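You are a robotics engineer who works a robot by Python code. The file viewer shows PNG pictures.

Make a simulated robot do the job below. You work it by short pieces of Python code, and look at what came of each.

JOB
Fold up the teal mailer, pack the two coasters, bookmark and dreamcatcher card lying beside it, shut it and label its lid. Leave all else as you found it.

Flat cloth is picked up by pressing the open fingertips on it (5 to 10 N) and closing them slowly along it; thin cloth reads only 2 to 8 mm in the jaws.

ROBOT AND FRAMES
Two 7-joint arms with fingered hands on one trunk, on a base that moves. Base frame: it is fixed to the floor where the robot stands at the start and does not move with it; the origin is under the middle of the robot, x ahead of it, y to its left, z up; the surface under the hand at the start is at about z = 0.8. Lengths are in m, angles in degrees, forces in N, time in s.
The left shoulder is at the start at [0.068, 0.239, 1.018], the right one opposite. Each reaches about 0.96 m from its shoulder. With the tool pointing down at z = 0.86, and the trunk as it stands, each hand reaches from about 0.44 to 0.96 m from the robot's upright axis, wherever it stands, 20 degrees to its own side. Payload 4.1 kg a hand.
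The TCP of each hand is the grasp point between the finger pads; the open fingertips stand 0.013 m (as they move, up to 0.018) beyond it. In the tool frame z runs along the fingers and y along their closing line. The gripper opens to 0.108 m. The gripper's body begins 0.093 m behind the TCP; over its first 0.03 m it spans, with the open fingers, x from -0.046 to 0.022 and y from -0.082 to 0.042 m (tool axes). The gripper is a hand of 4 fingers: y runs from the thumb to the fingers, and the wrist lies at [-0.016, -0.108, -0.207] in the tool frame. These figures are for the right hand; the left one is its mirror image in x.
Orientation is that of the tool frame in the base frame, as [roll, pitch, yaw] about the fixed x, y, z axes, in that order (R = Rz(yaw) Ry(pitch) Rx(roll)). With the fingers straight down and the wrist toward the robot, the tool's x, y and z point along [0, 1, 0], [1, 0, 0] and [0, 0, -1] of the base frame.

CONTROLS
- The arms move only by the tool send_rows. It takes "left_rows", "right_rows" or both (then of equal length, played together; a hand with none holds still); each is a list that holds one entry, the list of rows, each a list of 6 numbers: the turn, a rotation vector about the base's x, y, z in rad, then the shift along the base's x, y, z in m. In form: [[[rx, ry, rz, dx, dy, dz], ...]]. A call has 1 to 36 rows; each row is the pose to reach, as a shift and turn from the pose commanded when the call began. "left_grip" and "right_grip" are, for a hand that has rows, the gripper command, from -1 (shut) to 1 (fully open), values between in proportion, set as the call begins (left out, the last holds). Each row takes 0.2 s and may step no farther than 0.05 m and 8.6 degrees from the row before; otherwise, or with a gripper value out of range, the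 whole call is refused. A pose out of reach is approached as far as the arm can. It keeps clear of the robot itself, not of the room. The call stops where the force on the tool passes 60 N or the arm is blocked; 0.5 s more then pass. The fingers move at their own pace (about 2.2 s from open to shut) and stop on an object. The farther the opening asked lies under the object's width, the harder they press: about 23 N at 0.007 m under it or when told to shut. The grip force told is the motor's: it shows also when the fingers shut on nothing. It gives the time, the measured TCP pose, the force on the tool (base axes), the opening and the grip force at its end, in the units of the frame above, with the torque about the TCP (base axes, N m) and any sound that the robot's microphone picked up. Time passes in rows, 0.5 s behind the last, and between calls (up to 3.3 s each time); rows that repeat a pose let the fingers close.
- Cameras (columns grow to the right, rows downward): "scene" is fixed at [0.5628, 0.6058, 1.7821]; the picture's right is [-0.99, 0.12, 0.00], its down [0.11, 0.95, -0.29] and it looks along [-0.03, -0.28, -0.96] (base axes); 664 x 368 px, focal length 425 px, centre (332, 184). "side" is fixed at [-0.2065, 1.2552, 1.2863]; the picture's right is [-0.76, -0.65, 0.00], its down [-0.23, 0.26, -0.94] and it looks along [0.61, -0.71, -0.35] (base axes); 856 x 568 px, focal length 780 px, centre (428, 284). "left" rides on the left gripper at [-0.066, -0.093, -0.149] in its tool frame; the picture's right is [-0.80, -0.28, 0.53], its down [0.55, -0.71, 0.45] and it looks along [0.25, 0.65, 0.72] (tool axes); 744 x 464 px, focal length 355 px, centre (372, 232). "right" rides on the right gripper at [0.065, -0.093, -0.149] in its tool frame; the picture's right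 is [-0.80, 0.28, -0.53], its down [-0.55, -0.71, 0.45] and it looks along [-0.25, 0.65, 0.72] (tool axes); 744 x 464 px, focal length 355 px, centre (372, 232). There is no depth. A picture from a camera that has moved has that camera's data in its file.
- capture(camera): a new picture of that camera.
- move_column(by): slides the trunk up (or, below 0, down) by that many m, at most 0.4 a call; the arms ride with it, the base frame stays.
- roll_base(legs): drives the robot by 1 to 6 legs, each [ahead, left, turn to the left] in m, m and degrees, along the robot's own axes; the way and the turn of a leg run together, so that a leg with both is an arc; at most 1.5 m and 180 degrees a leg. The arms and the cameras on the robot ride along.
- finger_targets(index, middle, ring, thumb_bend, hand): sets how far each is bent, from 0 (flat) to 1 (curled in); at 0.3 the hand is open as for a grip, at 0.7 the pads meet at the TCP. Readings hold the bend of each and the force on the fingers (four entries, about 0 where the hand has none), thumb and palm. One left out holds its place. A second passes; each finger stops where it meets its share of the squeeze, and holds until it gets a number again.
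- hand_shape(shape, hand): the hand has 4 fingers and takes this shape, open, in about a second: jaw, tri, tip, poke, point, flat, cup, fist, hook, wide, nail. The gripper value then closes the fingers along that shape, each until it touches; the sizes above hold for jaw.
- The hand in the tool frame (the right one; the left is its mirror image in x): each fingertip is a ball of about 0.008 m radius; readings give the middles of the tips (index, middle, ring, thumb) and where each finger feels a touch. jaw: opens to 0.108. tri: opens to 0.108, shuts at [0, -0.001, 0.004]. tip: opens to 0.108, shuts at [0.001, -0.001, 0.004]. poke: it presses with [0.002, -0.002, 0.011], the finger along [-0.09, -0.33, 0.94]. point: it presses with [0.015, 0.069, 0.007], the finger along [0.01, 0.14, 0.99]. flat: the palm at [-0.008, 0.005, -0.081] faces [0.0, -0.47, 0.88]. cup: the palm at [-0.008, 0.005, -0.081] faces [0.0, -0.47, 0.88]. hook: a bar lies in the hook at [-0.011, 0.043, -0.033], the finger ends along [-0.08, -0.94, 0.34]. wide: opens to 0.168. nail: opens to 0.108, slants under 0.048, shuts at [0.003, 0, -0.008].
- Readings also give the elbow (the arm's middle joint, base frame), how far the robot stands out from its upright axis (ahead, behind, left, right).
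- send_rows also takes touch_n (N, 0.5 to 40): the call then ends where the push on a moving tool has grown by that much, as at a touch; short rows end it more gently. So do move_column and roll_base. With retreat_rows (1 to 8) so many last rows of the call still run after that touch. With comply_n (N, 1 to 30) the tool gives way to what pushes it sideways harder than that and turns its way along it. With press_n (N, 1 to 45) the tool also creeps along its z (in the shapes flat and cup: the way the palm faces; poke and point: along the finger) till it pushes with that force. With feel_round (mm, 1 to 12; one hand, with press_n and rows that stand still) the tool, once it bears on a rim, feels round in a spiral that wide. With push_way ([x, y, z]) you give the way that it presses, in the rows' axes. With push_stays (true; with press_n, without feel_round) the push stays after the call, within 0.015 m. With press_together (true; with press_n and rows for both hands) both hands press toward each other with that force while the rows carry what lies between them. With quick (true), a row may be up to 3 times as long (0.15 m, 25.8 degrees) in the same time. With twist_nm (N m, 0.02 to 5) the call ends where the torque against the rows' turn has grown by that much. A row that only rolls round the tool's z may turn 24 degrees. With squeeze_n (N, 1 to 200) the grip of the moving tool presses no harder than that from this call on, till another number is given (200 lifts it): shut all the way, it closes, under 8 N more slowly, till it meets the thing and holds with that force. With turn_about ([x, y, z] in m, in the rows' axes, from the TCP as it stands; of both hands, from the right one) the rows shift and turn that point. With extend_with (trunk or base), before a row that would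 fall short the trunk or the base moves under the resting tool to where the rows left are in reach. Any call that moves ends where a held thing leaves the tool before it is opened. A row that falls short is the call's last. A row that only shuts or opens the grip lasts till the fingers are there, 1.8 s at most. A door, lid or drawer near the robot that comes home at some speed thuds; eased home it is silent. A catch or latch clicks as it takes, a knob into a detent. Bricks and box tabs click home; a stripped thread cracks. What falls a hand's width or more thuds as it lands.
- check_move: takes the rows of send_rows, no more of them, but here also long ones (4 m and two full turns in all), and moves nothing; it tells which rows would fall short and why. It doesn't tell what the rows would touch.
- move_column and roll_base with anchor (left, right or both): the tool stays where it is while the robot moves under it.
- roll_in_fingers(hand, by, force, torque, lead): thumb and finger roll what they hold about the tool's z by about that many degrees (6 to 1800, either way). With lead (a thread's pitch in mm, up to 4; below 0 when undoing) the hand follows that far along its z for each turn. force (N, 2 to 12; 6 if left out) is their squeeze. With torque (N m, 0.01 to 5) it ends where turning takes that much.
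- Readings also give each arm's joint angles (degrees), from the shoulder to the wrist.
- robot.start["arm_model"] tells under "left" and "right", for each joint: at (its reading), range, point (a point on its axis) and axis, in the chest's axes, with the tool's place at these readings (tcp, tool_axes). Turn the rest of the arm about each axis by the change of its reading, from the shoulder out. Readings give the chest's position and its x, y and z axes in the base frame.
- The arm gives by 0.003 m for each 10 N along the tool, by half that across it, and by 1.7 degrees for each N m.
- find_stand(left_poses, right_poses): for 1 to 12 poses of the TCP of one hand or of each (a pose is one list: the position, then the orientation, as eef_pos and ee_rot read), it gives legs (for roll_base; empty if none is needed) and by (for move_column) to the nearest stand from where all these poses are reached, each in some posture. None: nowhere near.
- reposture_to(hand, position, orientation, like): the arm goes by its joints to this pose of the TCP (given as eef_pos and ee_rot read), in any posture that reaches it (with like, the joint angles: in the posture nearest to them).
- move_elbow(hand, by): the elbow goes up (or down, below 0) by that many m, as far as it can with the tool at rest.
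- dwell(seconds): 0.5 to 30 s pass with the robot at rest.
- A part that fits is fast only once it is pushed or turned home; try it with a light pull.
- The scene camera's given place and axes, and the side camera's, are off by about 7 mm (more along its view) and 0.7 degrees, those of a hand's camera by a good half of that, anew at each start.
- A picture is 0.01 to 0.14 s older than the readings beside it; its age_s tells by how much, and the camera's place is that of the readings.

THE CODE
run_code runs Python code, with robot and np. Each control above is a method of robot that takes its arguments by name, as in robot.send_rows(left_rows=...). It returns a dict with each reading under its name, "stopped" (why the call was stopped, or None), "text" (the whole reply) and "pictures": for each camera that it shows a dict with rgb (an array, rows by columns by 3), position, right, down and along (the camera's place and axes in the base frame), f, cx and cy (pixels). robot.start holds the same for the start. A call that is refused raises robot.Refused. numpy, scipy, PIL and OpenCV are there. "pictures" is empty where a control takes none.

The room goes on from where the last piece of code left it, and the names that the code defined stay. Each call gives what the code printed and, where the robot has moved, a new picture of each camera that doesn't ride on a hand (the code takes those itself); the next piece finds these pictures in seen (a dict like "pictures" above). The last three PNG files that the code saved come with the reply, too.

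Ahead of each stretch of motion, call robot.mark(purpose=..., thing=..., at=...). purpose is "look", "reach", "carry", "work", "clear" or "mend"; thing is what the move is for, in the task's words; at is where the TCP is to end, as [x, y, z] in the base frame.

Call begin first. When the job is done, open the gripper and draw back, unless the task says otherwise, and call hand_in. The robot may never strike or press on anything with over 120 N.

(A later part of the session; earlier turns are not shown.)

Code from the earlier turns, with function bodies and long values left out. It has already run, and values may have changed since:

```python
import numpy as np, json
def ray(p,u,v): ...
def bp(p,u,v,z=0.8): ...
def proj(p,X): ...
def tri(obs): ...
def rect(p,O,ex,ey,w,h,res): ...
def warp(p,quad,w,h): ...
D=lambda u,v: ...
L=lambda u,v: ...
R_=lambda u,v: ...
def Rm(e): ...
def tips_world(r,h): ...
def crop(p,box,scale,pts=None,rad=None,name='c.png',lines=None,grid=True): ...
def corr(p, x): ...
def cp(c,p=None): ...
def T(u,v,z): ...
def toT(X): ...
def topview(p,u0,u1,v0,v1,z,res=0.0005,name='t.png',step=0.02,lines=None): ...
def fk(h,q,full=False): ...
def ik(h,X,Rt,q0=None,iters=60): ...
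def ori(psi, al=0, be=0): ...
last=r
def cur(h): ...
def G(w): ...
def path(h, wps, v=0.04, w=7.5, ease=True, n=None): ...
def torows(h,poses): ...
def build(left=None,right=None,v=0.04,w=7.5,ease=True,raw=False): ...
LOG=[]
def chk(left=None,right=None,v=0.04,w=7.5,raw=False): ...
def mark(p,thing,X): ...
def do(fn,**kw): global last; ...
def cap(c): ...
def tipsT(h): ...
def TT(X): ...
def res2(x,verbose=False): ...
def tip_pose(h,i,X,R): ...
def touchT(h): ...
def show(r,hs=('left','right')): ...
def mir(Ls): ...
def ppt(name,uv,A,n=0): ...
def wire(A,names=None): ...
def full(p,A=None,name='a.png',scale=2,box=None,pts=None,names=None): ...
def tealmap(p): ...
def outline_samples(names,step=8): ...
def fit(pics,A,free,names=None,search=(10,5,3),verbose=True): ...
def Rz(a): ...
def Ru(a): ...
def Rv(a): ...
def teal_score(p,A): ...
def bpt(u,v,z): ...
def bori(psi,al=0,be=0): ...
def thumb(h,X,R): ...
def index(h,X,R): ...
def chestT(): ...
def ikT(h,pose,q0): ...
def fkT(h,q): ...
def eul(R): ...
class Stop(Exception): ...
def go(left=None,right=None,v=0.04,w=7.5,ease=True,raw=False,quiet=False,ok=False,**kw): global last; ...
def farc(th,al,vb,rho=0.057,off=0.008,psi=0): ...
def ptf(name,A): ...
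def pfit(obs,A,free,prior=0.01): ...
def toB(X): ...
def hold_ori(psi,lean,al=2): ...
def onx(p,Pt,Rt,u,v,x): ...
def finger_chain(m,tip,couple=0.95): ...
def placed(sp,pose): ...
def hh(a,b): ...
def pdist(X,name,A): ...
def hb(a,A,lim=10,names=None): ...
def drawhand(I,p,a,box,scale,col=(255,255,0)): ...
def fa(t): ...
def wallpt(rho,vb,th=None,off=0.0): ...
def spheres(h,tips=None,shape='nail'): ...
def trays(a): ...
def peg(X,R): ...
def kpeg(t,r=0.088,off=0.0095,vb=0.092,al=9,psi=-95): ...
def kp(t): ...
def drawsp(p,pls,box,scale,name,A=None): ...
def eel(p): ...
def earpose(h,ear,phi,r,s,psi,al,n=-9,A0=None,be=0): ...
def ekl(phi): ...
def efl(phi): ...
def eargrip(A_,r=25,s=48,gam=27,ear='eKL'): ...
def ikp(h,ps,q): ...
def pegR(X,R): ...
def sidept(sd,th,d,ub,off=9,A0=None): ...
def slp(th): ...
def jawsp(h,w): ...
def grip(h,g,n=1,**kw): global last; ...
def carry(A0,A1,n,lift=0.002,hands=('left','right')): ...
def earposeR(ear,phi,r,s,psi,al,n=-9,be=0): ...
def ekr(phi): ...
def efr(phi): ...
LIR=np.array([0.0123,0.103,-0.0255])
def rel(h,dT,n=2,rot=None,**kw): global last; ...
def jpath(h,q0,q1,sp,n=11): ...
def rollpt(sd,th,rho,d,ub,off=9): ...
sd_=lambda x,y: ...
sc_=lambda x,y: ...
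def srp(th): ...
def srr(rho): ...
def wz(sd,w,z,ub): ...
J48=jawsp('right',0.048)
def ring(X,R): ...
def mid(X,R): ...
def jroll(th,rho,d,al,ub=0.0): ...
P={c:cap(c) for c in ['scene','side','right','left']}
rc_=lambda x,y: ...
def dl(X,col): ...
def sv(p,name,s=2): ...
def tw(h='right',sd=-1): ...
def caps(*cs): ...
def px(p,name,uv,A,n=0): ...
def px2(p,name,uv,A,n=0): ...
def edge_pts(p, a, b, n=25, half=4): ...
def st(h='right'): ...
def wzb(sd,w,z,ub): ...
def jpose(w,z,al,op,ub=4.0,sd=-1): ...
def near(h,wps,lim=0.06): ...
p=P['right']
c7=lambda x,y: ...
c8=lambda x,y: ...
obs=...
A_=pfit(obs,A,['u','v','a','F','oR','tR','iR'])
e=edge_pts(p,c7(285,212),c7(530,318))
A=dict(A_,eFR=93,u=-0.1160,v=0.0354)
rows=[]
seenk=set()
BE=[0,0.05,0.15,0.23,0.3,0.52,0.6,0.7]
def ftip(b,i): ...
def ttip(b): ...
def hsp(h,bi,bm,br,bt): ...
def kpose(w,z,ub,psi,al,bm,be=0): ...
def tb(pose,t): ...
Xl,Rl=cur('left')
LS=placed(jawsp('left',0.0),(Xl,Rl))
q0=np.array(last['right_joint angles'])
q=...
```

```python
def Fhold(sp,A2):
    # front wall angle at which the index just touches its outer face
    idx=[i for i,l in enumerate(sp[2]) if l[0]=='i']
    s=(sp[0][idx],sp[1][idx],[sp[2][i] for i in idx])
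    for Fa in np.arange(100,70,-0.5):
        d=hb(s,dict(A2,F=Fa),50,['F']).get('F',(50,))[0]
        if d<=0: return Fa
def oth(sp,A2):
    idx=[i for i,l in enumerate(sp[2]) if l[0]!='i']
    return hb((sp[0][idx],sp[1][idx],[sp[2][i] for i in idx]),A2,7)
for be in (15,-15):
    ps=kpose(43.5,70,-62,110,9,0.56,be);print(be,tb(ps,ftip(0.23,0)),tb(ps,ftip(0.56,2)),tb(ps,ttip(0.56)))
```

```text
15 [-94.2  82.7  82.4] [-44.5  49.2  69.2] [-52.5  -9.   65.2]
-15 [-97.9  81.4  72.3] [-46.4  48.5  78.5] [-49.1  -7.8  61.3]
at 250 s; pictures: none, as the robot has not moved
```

```python
q=q0
seq=[(43,86,-62,110,24,-12,0.15,0.56,78,42,45),(43.5,70,-62,110,8,-15,0.23,0.56,78,52,58),(43,68,-58,110,8,-13,0.3,0.56,86,55,58),(37,55,-56,110,6,-8,0.3,0.59,87,67,67),(29,42,-54,110,3,-3,0.3,0.63,87,78,78),(14,35,-53,110,0,0,0.3,0.68,87,90,90)]
for (w,z,ub,psi,al,be,bi,bm,Fa,t,i) in seq:
    ps=kpose(w,z,ub,psi,al,bm,be)
    A2=dict(A,F=Fa,tR=t,iR=i,K=91,eFR=90,oR=89)
    sp=placed(hsp('right',bi,bm,bm,bm),ps)
    r=ikp('right',ps,q);q=r[0]
    print(' idx',tb(ps,ftip(bi,0)),'th',tb(ps,ttip(bm)),r,hh(sp,LS)[0],'Fhold',Fhold(sp,A2),oth(sp,A2))
```

```text
idx [-104.7   85.2  113.1] th [-48.2  -4.1  64.6] (array([ 33.,  41., -39., 107., 101., -60., -68.]), 0.0, 37) 86 Fhold None {'eFR': (-2, 't3'), 'oR': (-5, 't3'), 'tR': (-2, 't3'), 'iR': (0, 'm3')}
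 idx [-97.8  81.6  71.5] th [-49.3  -7.9  62.2] (array([ 39.,  45., -52., 116.,  79., -55., -49.]), 0.0, 28) 84 Fhold 76.0 {'eFR': (2, 't3'), 'oR': (-1, 't3'), 'tR': (2, 't3'), 'iR': (0, 'm3')}
 idx [-88.6  68.2  68.3] th [-45.6  -8.5  60.4] (array([ 41.,  45., -54., 114.,  82., -54., -49.]), 0.0, 30) 81 Fhold 85.0 {'eFR': (3, 't3'), 'oR': (-1, 't3'), 'tR': (4, 't3'), 'iR': (0, 'm3')}
 idx [-87.8  66.3  56.3] th [-48.   -7.6  50.5] (array([ 44.,  44., -56., 111.,  85., -57., -48.]), 0.0, 33) 82 Fhold 86.5 {'F': (6, 'm2'), 'eFR': (2, 't3'), 'oR': (-2, 't3'), 'iR': (0, 'm3')}
 idx [-87.4  63.5  43.3] th [-50.8  -6.6  40.9] (array([ 47.,  43., -59., 107.,  87., -59., -45.]), 0.0, 37) 82 Fhold 89.0 {'eFR': (1, 't3'), 'oR': (-2, 't3'), 'iR': (0, 'm3')}
 idx [-88.6  54.7  35. ] th [-55.3 -10.3  36. ] (array([ 49.,  43., -62., 106.,  88., -61., -43.]), 0.0, 38) 88 Fhold 90.0 {'eFR': (3, 'm3'), 'oR': (1, 't3'), 'iR': (-1, 'm3')}
at 250 s; pictures: none, as the robot has not moved
```

```python
ps=kpose(45,86,3,92,25,0.55,0)
print(tb(ps,ttip(0.55)))
near('right',[ps],0.04)
mark('mend','right inner wall of the mailer',ps[0])
go(right=[ps],v=0.006,w=2.5,right_grip=G(0.043),ok=True)
st()
mark('work','mailer, held down by its back left ear',cur('left')[0])
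do('send_rows',left_rows=[[[0]*6]*4],press_n=25,push_way=[0,0,-1],push_stays=True)
st()
caps('right','left')
full(P['right'],dict(A,tR=42,iR=45,K=91),'r.png',2)
full(P['left'],dict(A,tR=42,iR=45,K=91),'l.png',2)
```

```text
[-2.5 -6.3 63.7]
t 251.3 stopped: None
  left T [-69.4 105.  824.5] rot [-179.4, -26.1, 44.5] F [ 0.8 -0.1  0.7] w 0.0 ff [12.7, 2.9, 4.2, 0.0, 20.1, 0.0] q [48.6, 45.3, -78.1, 105.1, 18.5, -45.4, 22.5]
     touch T [[-76.2, 104.7, 816.8], [-63.0, 113.4, 827.3], [-50.9, 121.2, 836.4], [-71.3, 111.8, 820.8]]
  right T [-129.5  -61.6  869.1] rot [156.4, -0.4, -167.4] F [ 0.7 -0.9  0.3] w 0.0426 ff [0.1, 0.9, 0.1, 0.0, 1.0, 0.0] q [47.1, 49.0, -59.3, 101.1, 109.6, -37.3, -53.1]
     touch T [None, [-118.8, -32.7, 867.8], None, [-128.1, -81.4, 854.2]]
ff [0.1, 0.9, 0.1, 0.0, 1.0, 0.0] F [0.9, -0.7, 0.3] w 0.0426 [[np.float64(-12.4), np.float64(-70.3), np.float64(75.9)], [np.float64(5.8), np.float64(-69.8), np.float64(75.9)], [np.float64(22.7), np.float64(-69.9), np.float64(80.0)], [np.float64(0.5), np.float64(-125.2), np.float64(53.1)]]
t 252.7 stopped: None
  left T [-69.3 102.7 820. ] rot [179.9, -26.7, 44.6] F [-5.3  4.2 23.1] w 0.0 ff [28.8, 1.8, 4.7, 0.1, 23.5, 0.0] q [47.6, 44.5, -77.7, 103.9, 16.8, -44.4, 22.4]
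     touch T [[-72.8, 102.0, 810.1], [-64.4, 110.7, 824.6], [-38.6, 81.4, 867.7], [-71.3, 109.0, 817.0]]
  right T [-132.4  -61.1  870.8] rot [156.4, -0.4, -167.4] F [-0.2 -1.5  1.3] w 0.0426 ff [0.0, 1.2, 0.1, 0.0, 1.1, 0.0] q [47.1, 48.8, -59.2, 100.6, 109.8, -37.5, -53.3]
     touch T [None, [-121.1, -30.9, 869.7], None, [-130.3, -79.6, 856.1]]
  >> left_still pressing with: 25
ff [0.0, 1.2, 0.1, 0.0, 1.1, 0.0] F [0.2, -1.5, 1.3] w 0.0426 [[np.float64(-15.3), np.float64(-70.1), np.float64(77.6)], [np.float64(2.8), np.float64(-68.6), np.float64(77.7)], [np.float64(19.8), np.float64(-69.6), np.float64(81.7)], [np.float64(-4.6), np.float64(-124.4), np.float64(55.0)]]
at 253 s; pictures: scene, side, r.png, l.png
```

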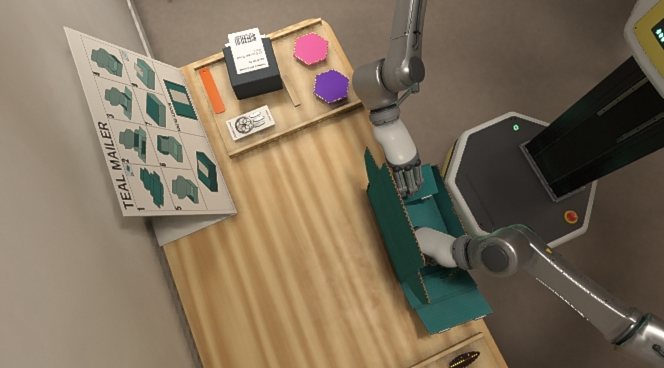

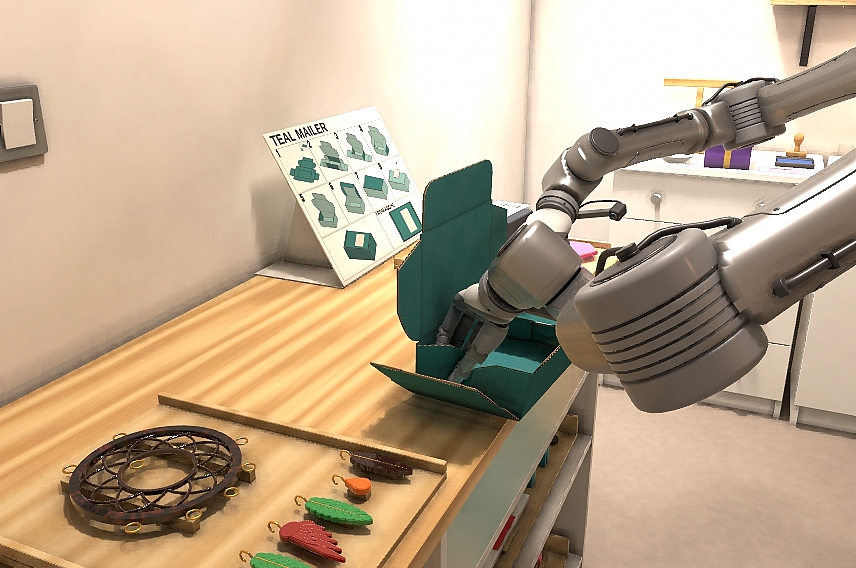

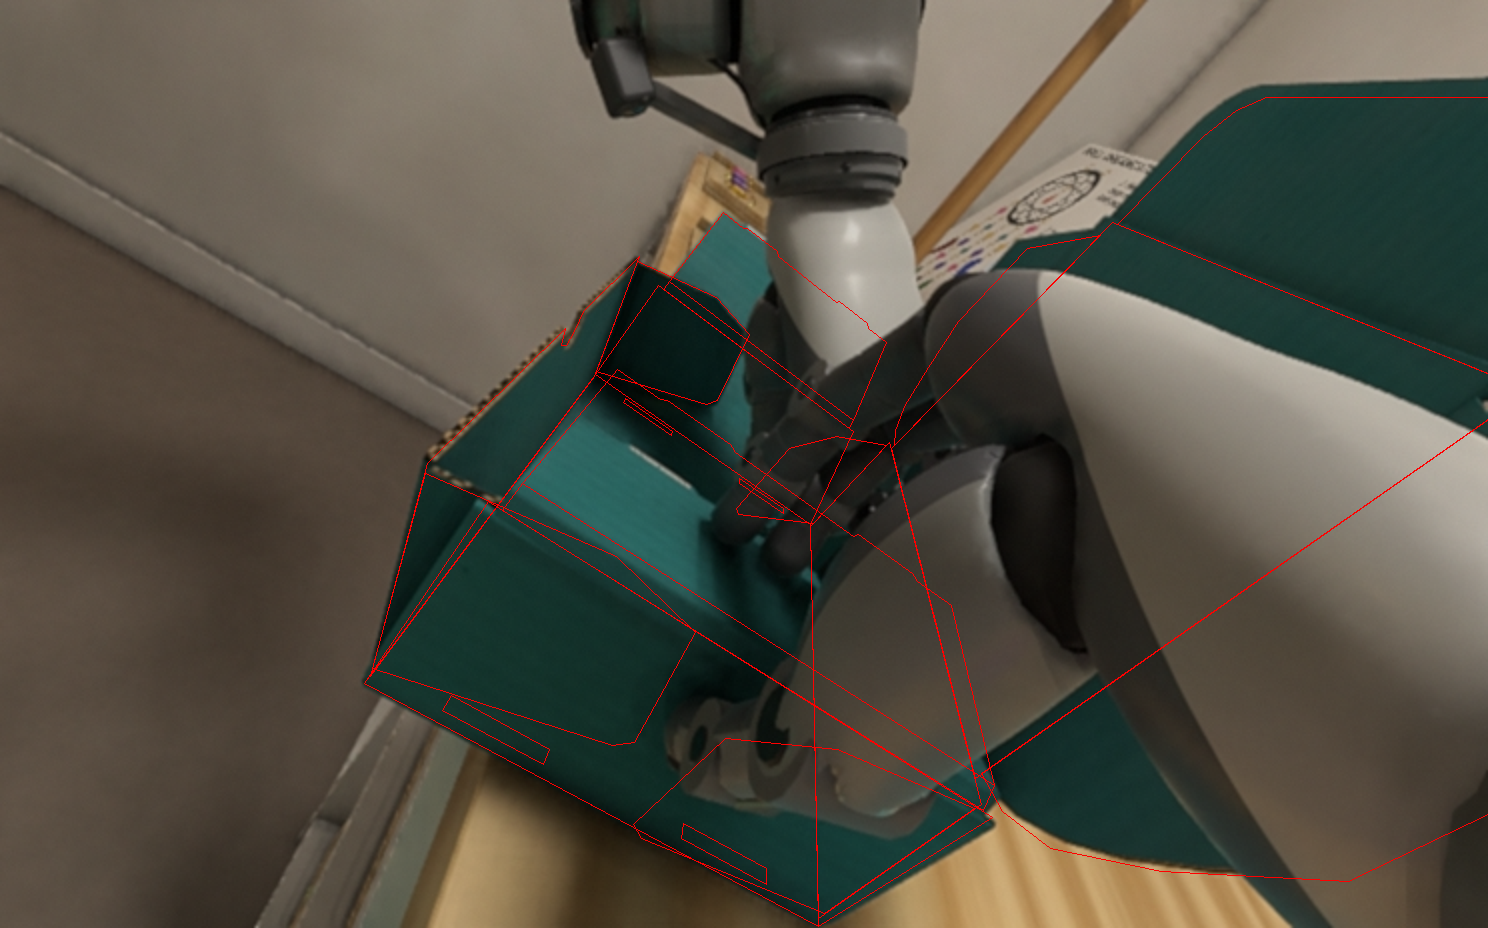

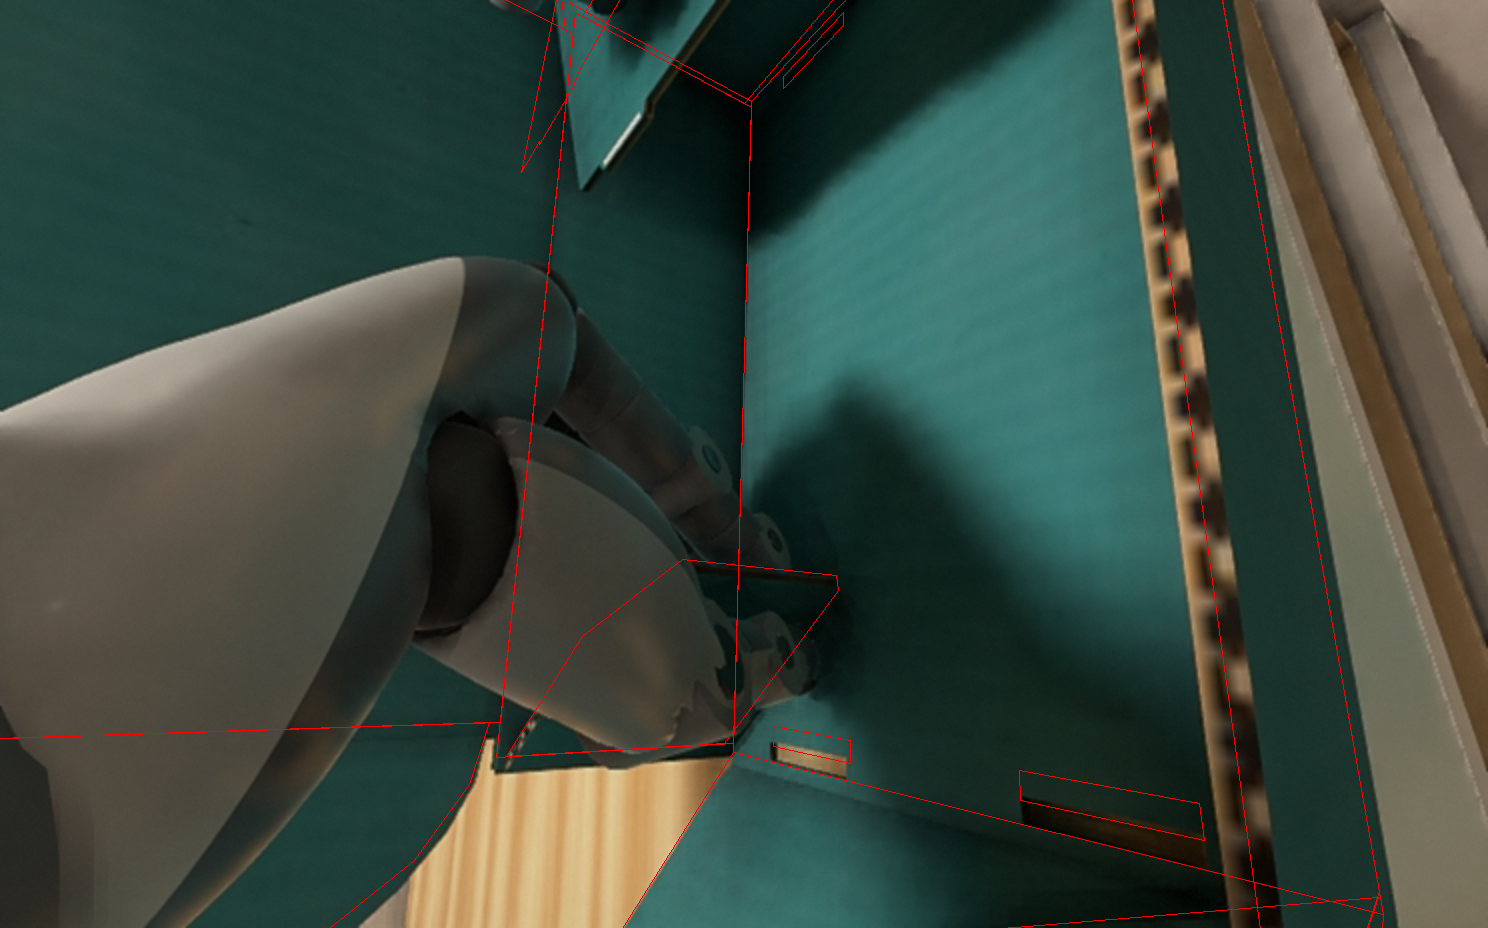

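```python
ps=kpose(43,82,-62,110,20,0.51,-12)
print(tb(ps,ttip(0.55)),tb(ps,ftip(0.15,0)))
pm=kpose(44,81,-30,101,22,0.51,-6)
print(tb(pm,ttip(0.55)),tb(pm,ftip(0.15,0)))
near('right',[pm,ps],0.05)
print(chk(right=[pm,ps],v=0.008,w=3))
mark('reach','front wall of the mailer',ps[0])
do('finger_targets',index=0.15,middle=0.51,ring=0.51,hand='right')
st()
go(right=[pm,ps],v=0.008,w=3,ok=True)
st()
caps('right','left')
full(P['right'],dict(A,tR=42,iR=55,K=91),'r.png',2)
full(P['left'],dict(A,tR=42,iR=55,K=91),'l.png',2)
```

```text
[-45.  -12.5  61.3] [-102.    81.6  103. ]
[-23.9 -13.1  58.7] [-61.2  87.9 106.2]
rows [9]
every row is in reach
right fingertips at the last pose, as now bent (base frame): [[0.284, 0.359, 0.876], [0.299, 0.368, 0.879], [0.314, 0.375, 0.887], [0.325, 0.318, 0.86]]
None
t 254.7 stopped: None
  left T [-69.4 102.7 819.9] rot [179.9, -26.7, 44.6] F [-4.9  4.2 23.5] w 0.0 ff [30.0, 1.9, 5.4, 0.0, 23.8, 0.0] q [47.6, 44.5, -77.7, 103.9, 16.9, -44.4, 22.4]
     touch T [[-73.3, 102.0, 809.6], [-65.2, 110.6, 823.4], [-38.5, 81.2, 868.2], [-71.5, 109.4, 816.8]]
  right T [-131.9  -61.   870.4] rot [156.4, -0.4, -167.4] F [0.3 0.7 1.1] w 0.1015 ff [0.0, 1.1, 0.0, 0.0, 0.6, 0.0] q [47.1, 48.6, -59.2, 100.3, 109.9, -37.7, -53.5]
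     touch T [None, [-121.3, -22.7, 870.1], None, [-130.2, -80.2, 856.3]]
  >> left_still pressing with: 25
ff [0.0, 1.1, 0.0, 0.0, 0.6, 0.0] F [0.1, 0.8, 1.1] w 0.1015 [[np.float64(-18.3), np.float64(-22.6), np.float64(110.4)], [np.float64(1.5), np.float64(-60.9), np.float64(78.2)], [np.float64(21.5), np.float64(-67.1), np.float64(82.8)], [np.float64(-2.3), np.float64(-123.9), np.float64(54.0)]]
t 256.1 stopped: stopped in row 3 (right hand): the held thing left the tool; the commanded pose is now the measured one
  left T [-69.4 102.7 819.9] rot [179.9, -26.7, 44.6] F [-4.8  2.9 23. ] w 0.0 ff [29.4, 1.8, 5.3, 0.0, 23.1, 0.0] q [47.6, 44.6, -77.7, 104.0, 17.0, -44.4, 22.4]
     touch T [[-73.6, 102.4, 810.2], [-64.4, 111.0, 824.2], [-38.7, 81.5, 867.5], [-71.2, 109.8, 817.5]]
  right T [-137.2  -62.9  870.4] rot [156.5, 1.4, -164.7] F [0.6 0.9 1. ] w 0.1005 ff [0.0, 1.0, 0.0, 0.1, 0.0, 0.1] q [46.8, 48.9, -58.7, 100.9, 110.8, -39.2, -56.9]
     touch T [None, [-135.6, -22.3, 872.4], None, None]
  >> left_still pressing with: 25
ff [0.0, 1.0, 0.0, 0.1, 0.0, 0.1] F [0.3, 1.0, 1.0] w 0.1005 [[np.float64(-28.2), np.float64(-25.8), np.float64(109.9)], [np.float64(-8.4), np.float64(-61.6), np.float64(79.0)], [np.float64(14.5), np.float64(-68.3), np.float64(83.6)], [np.float64(-6.6), np.float64(-125.8), np.float64(54.7)]]
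at 256 s; pictures: scene, side, r.png, l.png
```

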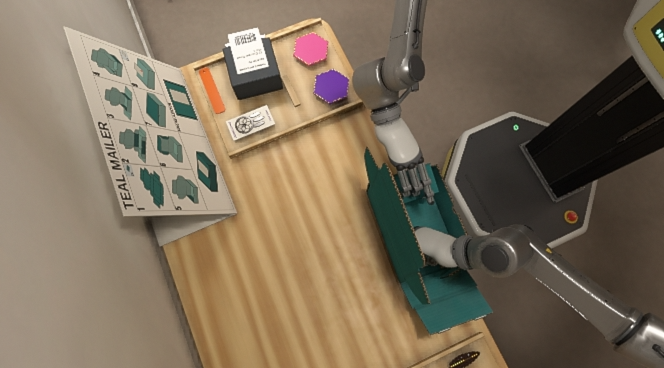

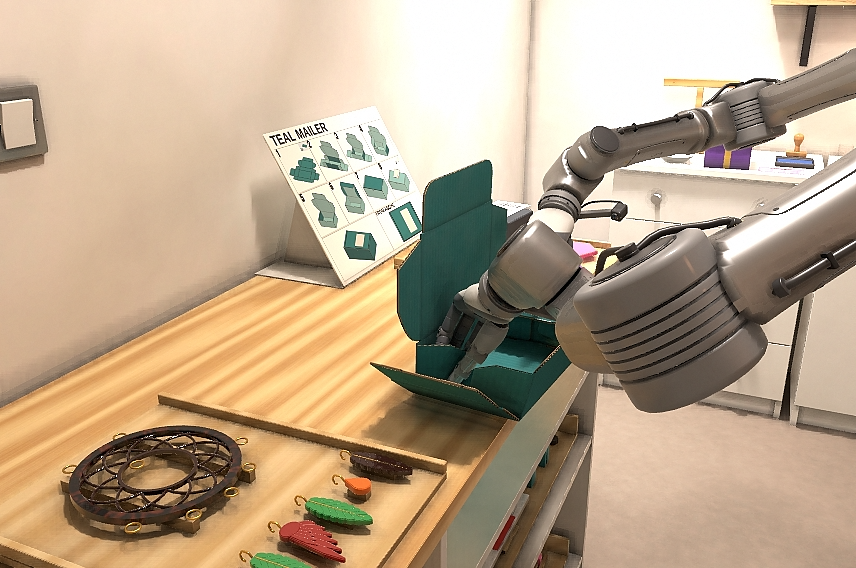

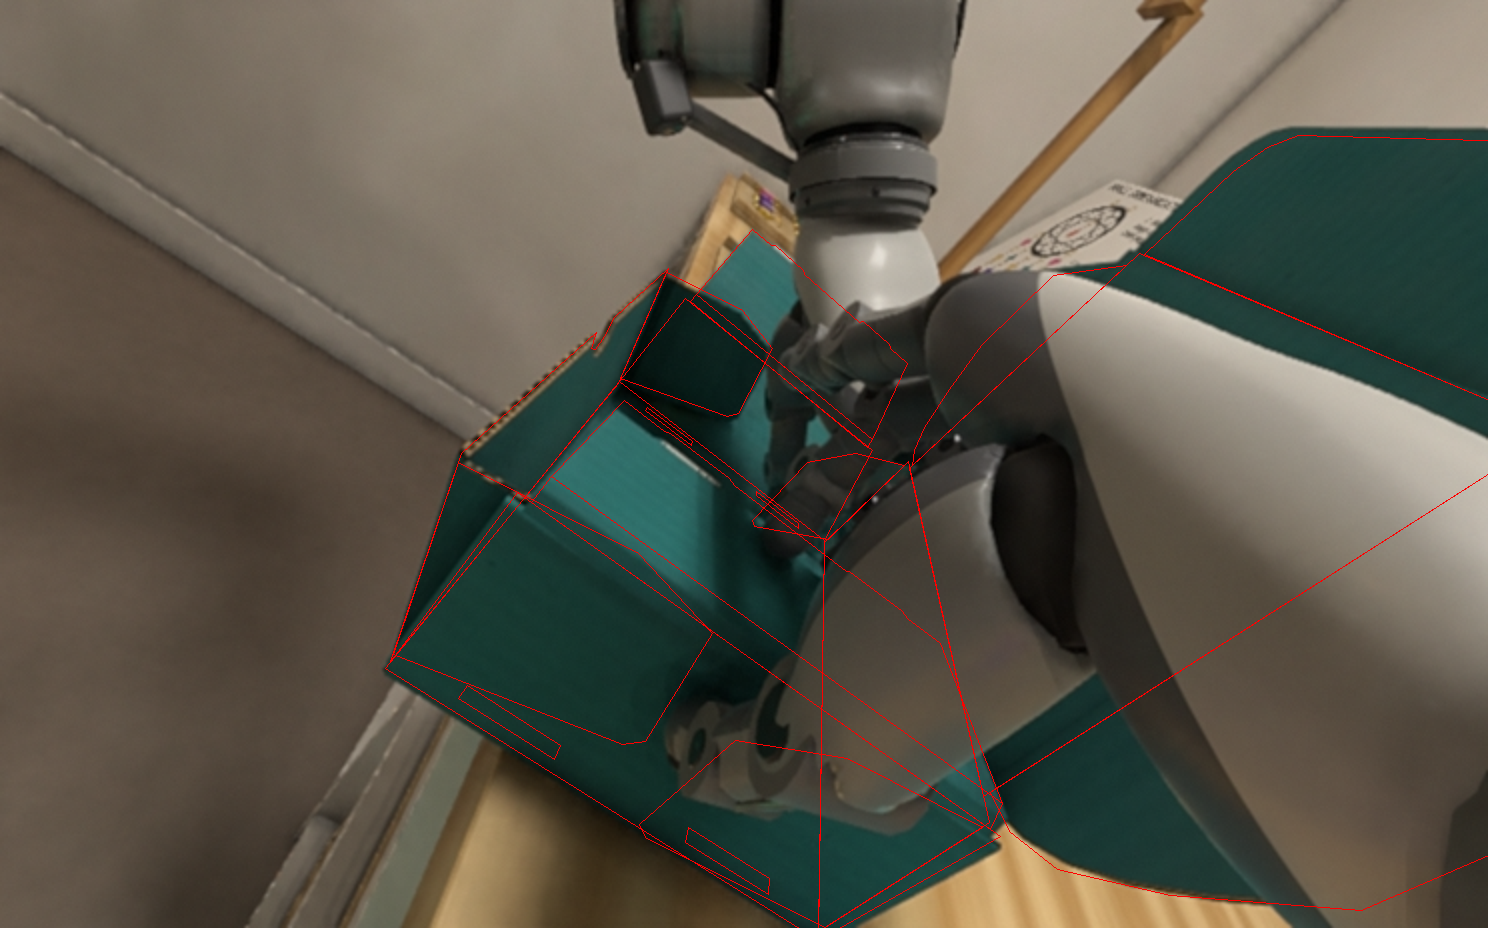

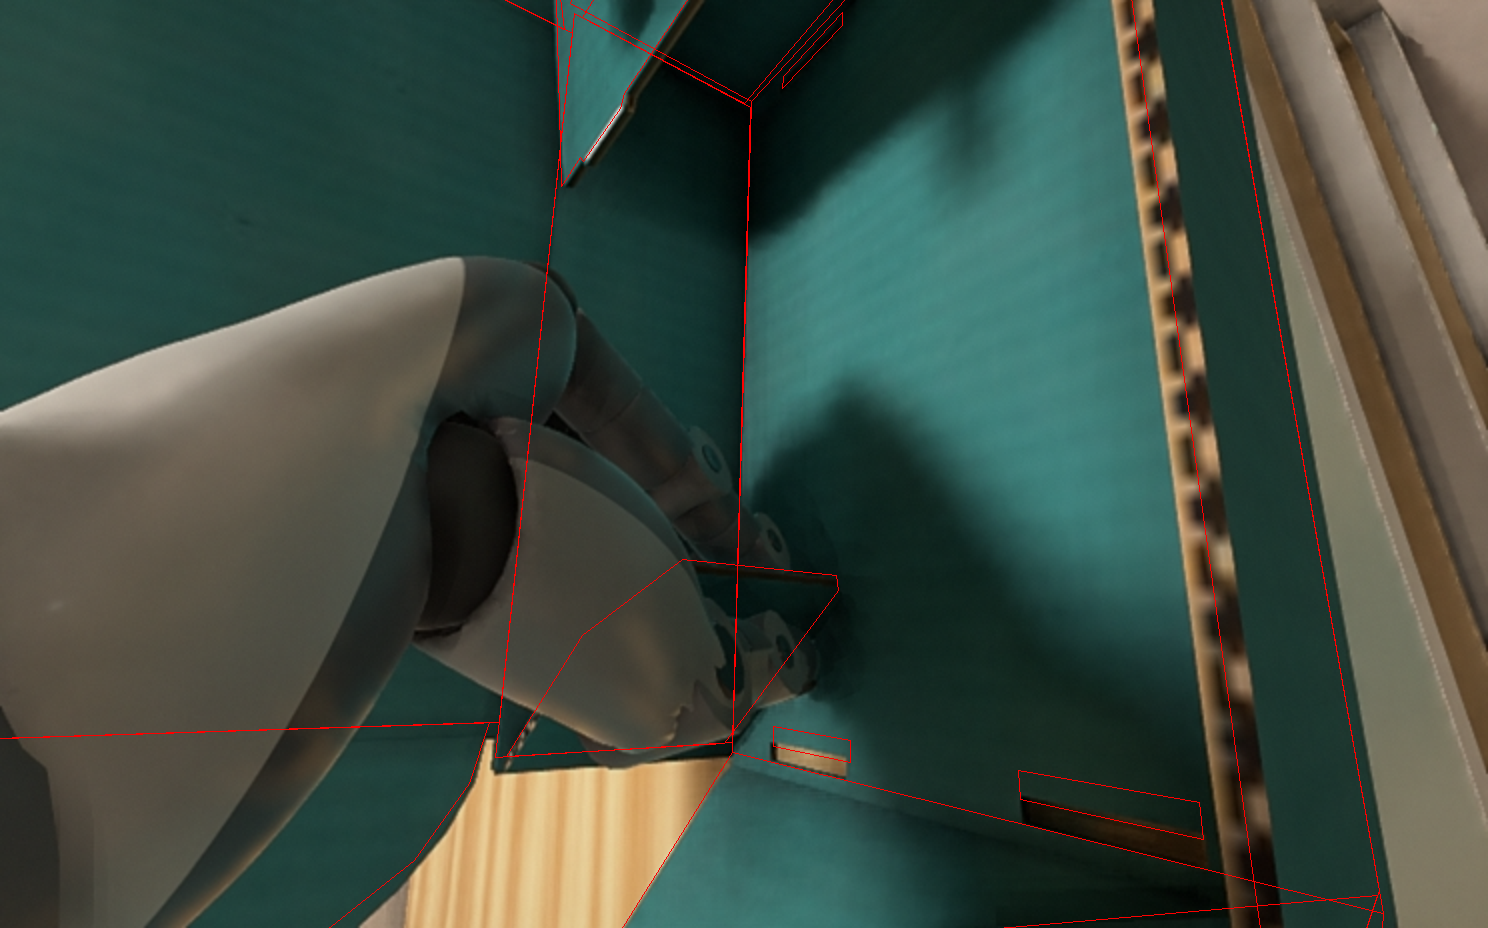

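```python
print(last['right_bend'],last['right_fingertips'])
def kp2(w,z,ub,psi,al,be,tip):
    R=bori(psi,al,be); return wzb(-1,w,z,ub)-R@np.array(tip),R
tm=np.array(last['right_fingertips'][1]);tt=np.array(last['right_fingertips'][3]);ti=np.array(last['right_fingertips'][0])
ps=kp2(46,80,-61,110,19,-12,tm);pm=kp2(48,80,-34,102,21,-6,tm)
for x in (pm,ps): print(tb(x,tt),tb(x,ti))
near('right',[pm,ps],0.05)
go(right=[pm,ps],v=0.008,w=3,ok=True)
st()
caps('right','left')
full(P['right'],dict(A,tR=42,iR=55,K=91),'r.png',2)
full(P['left'],dict(A,tR=42,iR=55,K=91),'l.png',2)
```

```text
[0.15, 0.46, 0.51, 0.49] [[0.0105, 0.0853, -0.0074], [-0.0058, 0.0387, 0.0065], [-0.0282, 0.0326, -0.0006], [-0.0021, -0.0298, 0.0031]]
[-21.9 -16.   58.4] [-60.9  81.7 107.8]
[-38.1 -15.8  60.6] [-95.   75.7 104.3]
t 258.4 stopped: None
  left T [-69.3 102.7 819.9] rot [179.9, -26.7, 44.6] F [-3.8  3.4 24.3] w 0.0 ff [30.0, 1.9, 5.6, 0.1, 23.2, 0.1] q [47.6, 44.6, -77.7, 103.9, 17.0, -44.4, 22.4]
     touch T [[-73.5, 102.3, 809.9], [-64.6, 110.9, 824.2], [-38.6, 81.6, 867.4], [-71.1, 109.6, 817.3]]
  right T [-177.4  -63.2  873.8] rot [161.0, 11.8, -149.1] F [0.9 0.  1.1] w 0.1005 ff [0.0, 1.1, 0.1, 0.0, 0.1, 0.0] q [46.5, 50.5, -59.1, 107.8, 107.6, -44.8, -68.0]
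     touch T [None, [-181.7, -28.9, 871.8], None, None]
  >> left_still pressing with: 25
ff [0.0, 1.1, 0.1, 0.0, 0.1, 0.0] F [0.9, 0.3, 1.1] w 0.1005 [[np.float64(-94.0), np.float64(-36.7), np.float64(104.7)], [np.float64(-55.6), np.float64(-71.5), np.float64(80.9)], [np.float64(-37.7), np.float64(-66.9), np.float64(89.5)], [np.float64(-37.4), np.float64(-128.3), np.float64(60.9)]]
at 258 s; pictures: scene, side, r.png, l.png
```

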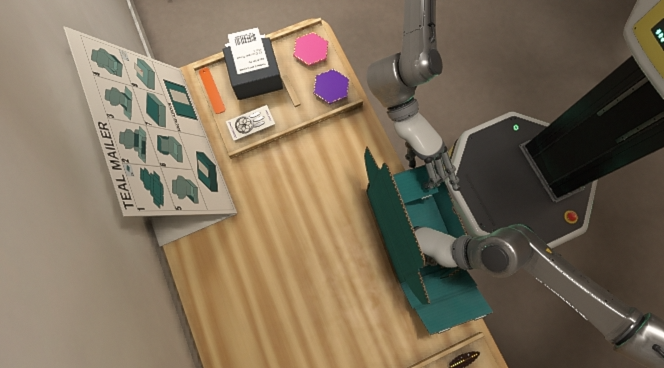

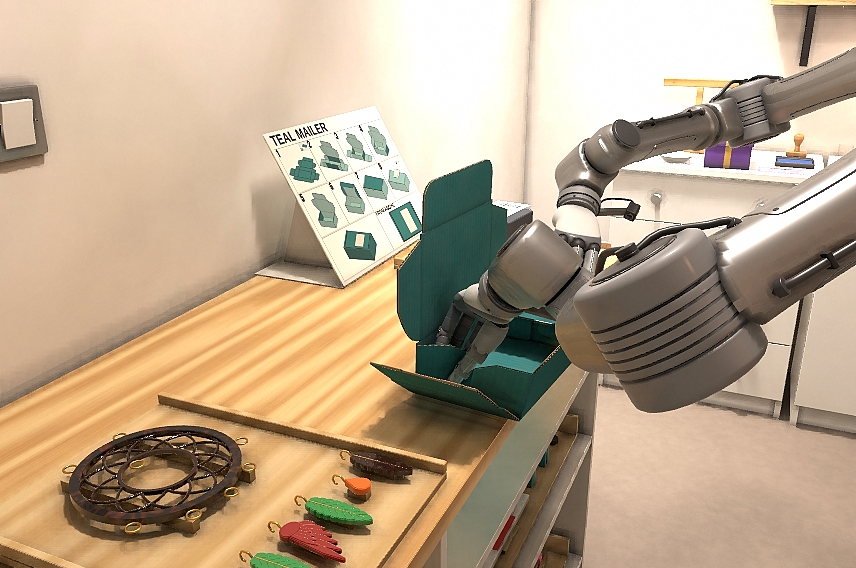

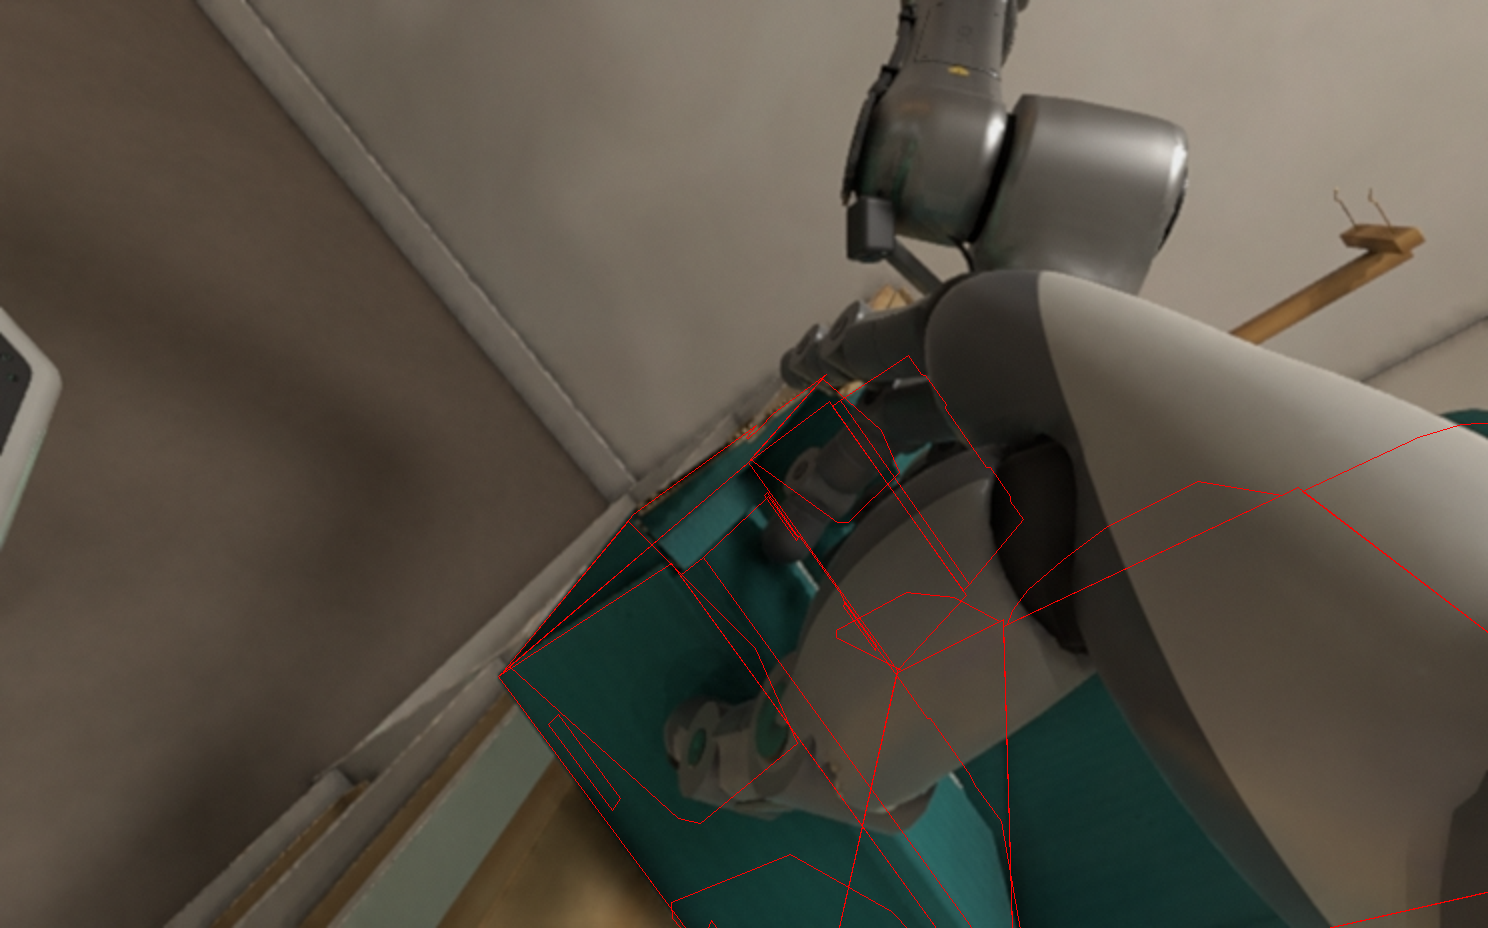

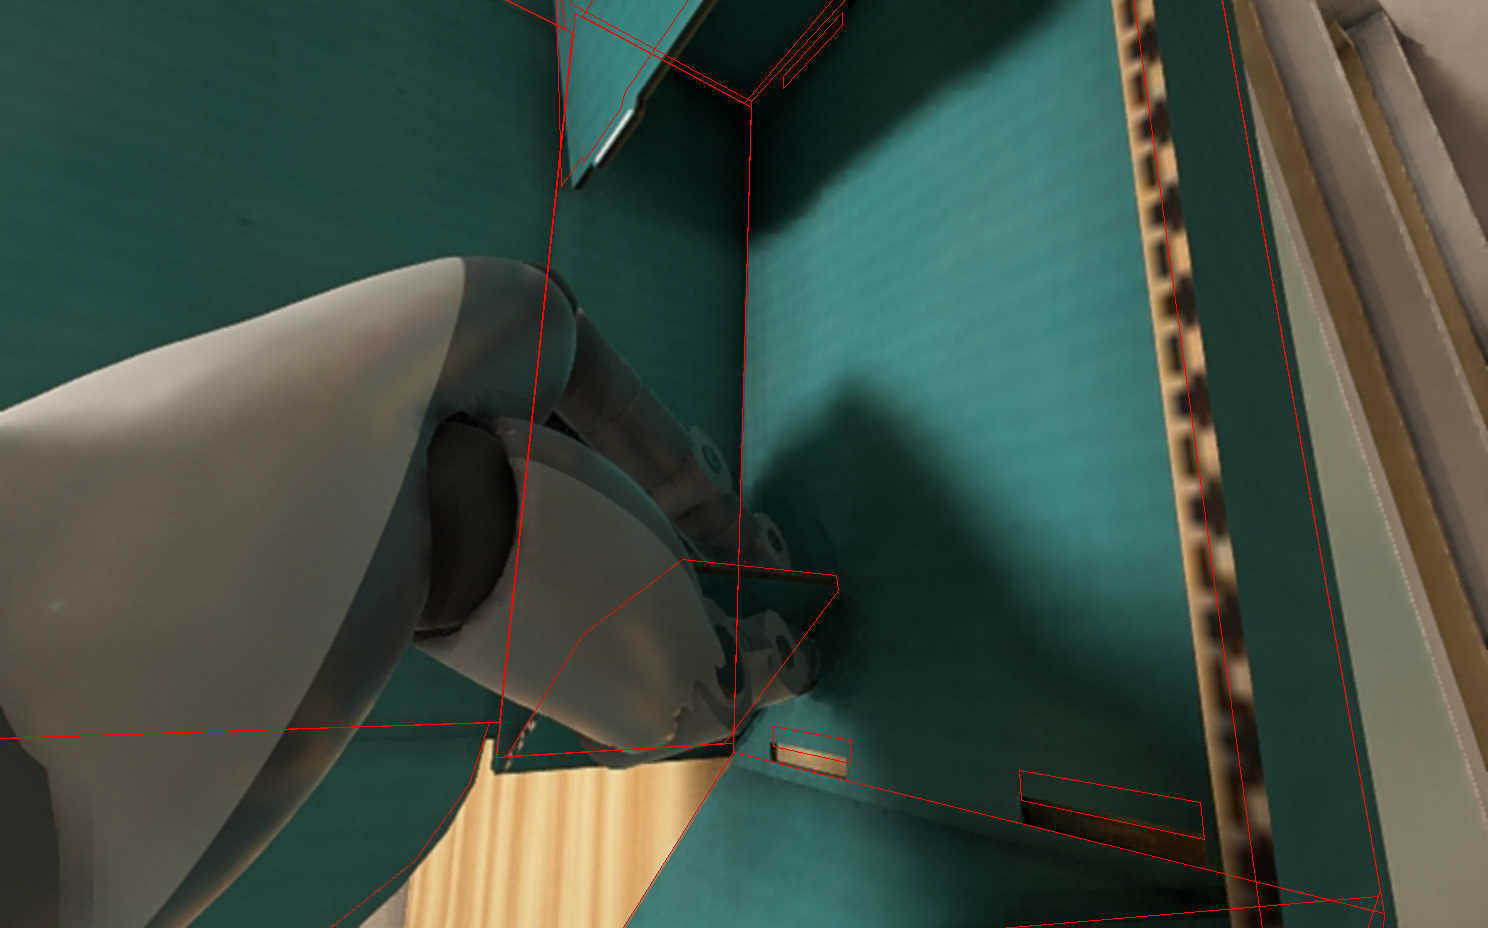

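```python
print(last['right_bend'],last['right_fingertips'])
tm=np.array([-0.011,0.033,0.004])
ps=kp2(45,70,-63,114,5,-16,tm)
print('th',tb(ps,tt),tb(ps,np.array([-0.002,-0.024,0.003])),'idx',tb(ps,ti),tb(ps,np.array([.0095,.072,0])),tb(ps,np.array([.0095,.061,0.004])),ikp('right',ps,np.array(last['right_joint angles'])))
near('right',[ps],0.03)
mark('work','front wall of the mailer',ps[0])
go(right=[ps],v=0.005,w=3,ok=True)
st()
caps('right')
full(P['right'],dict(A,tR=50,iR=62,K=91),'r.png',2)
```

```text
[0.15, 0.51, 0.51, 0.49] [[0.0105, 0.0853, -0.0074], [-0.0084, 0.0328, 0.0044], [-0.0282, 0.0326, -0.0006], [-0.0021, -0.0298, 0.0031]]
th [-44.2 -15.2  63.1] [-46.8 -10.   63.7] idx [-106.7   81.5   79.4] [-98.5  71.3  71.4] [-93.   62.2  66.7] (array([ 47.,  49., -63., 116.,  82., -48., -50.]), 0.0, 28)
t 260.3 stopped: None
  left T [-69.3 102.6 819.9] rot [179.7, -26.7, 44.6] F [-4.7  2.5 25.7] w 0.0 ff [32.2, 1.8, 5.6, 0.0, 23.8, 0.0] q [47.4, 44.4, -77.7, 103.5, 16.8, -44.2, 22.4]
     touch T [[-72.7, 101.3, 810.3], [-64.4, 110.7, 823.6], [-38.8, 81.2, 867.9], [-71.4, 108.8, 817.4]]
  right T [-186.3  -60.1  868. ] rot [175.2, 16.5, -145.2] F [ 2.  -0.5  3.8] w 0.1005 ff [0.0, 4.3, 0.0, 0.0, 0.1, 0.0] q [51.4, 51.4, -69.2, 116.9, 82.2, -42.3, -48.3]
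     touch T [None, [-189.6, -28.5, 859.8], None, None]
  >> left_still pressing with: 25
ff [0.0, 4.3, 0.0, 0.0, 0.1, 0.0] F [2.1, 0.1, 3.8] w 0.1005 [[np.float64(-107.2), np.float64(-30.7), np.float64(77.9)], [np.float64(-65.6), np.float64(-69.4), np.float64(68.3)], [np.float64(-49.4), np.float64(-62.0), np.float64(78.2)], [np.float64(-45.0), np.float64(-127.6), np.float64(62.2)]]
at 260 s; pictures: scene, side, r.png
```

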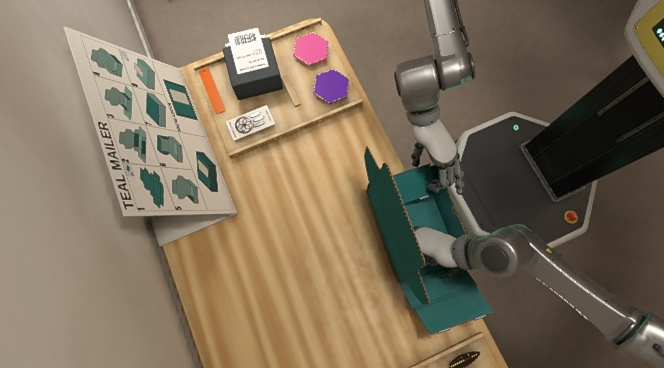

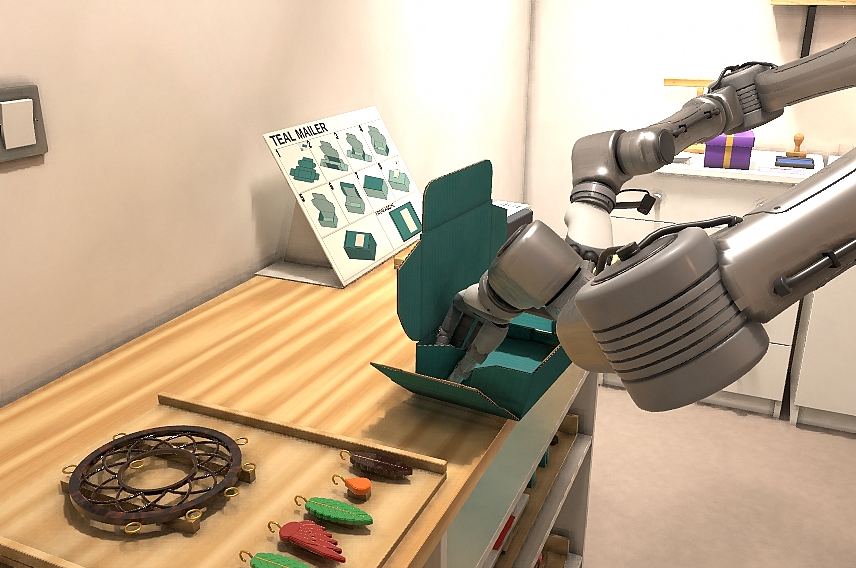

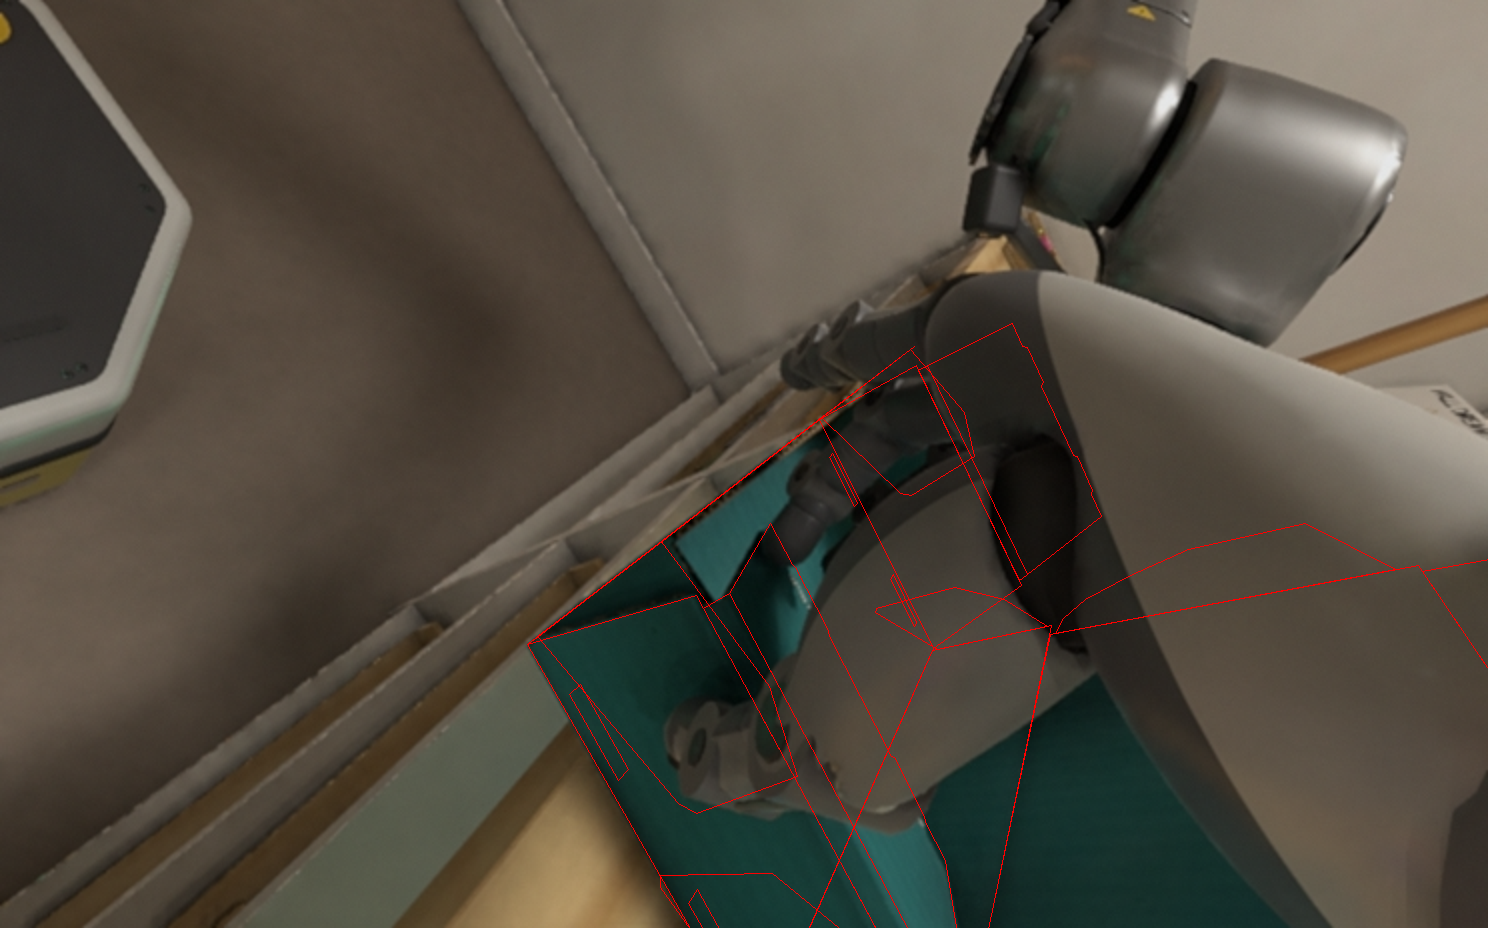

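```python
do('finger_targets',index=0.35,thumb_bend=0.57,hand='right')
st();print(last['right_bend'],last['right_fingertips'])
caps('right','left')
full(P['right'],dict(A,tR=50,iR=62,K=91),'r.png',2)
full(P['left'],dict(A,tR=50,iR=62,K=91),'l.png',2)
```

```text
t 261.6 stopped: None
  left T [-69.2 102.6 819.9] rot [179.7, -26.7, 44.6] F [-4.7  2.8 25.6] w 0.0 ff [32.1, 1.7, 5.2, 0.1, 23.5, 0.0] q [47.5, 44.4, -77.7, 103.5, 16.8, -44.2, 22.4]
     touch T [[-73.7, 101.4, 810.2], [-64.3, 110.6, 823.5], [-39.1, 81.2, 868.3], [-71.2, 109.9, 817.1]]
  right T [-187.5  -61.2  867.9] rot [175.3, 16.2, -145.1] F [-1.7  1.   1. ] w 0.0588 ff [1.1, 1.5, 0.0, 0.0, 0.2, 0.0] q [51.4, 51.3, -69.3, 116.8, 82.4, -42.5, -48.6]
     touch T [[-202.9, -20.7, 864.5], [-190.3, -28.3, 860.0], None, None]
  >> left_still pressing with: 25
ff [1.1, 1.5, 0.0, 0.0, 0.2, 0.0] F [-1.9, 0.5, 1.0] w 0.0588 [[np.float64(-85.7), np.float64(-64.0), np.float64(63.6)], [np.float64(-68.0), np.float64(-69.9), np.float64(68.0)], [np.float64(-50.5), np.float64(-63.1), np.float64(77.9)], [np.float64(-47.4), np.float64(-126.1), np.float64(62.8)]]
[0.41, 0.51, 0.51, 0.51] [[0.0071, 0.0457, 0.0051], [-0.0074, 0.0332, 0.0037], [-0.0282, 0.0326, -0.0006], [-0.0021, -0.0267, 0.0027]]
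at 262 s; pictures: scene, side, r.png, l.png
```

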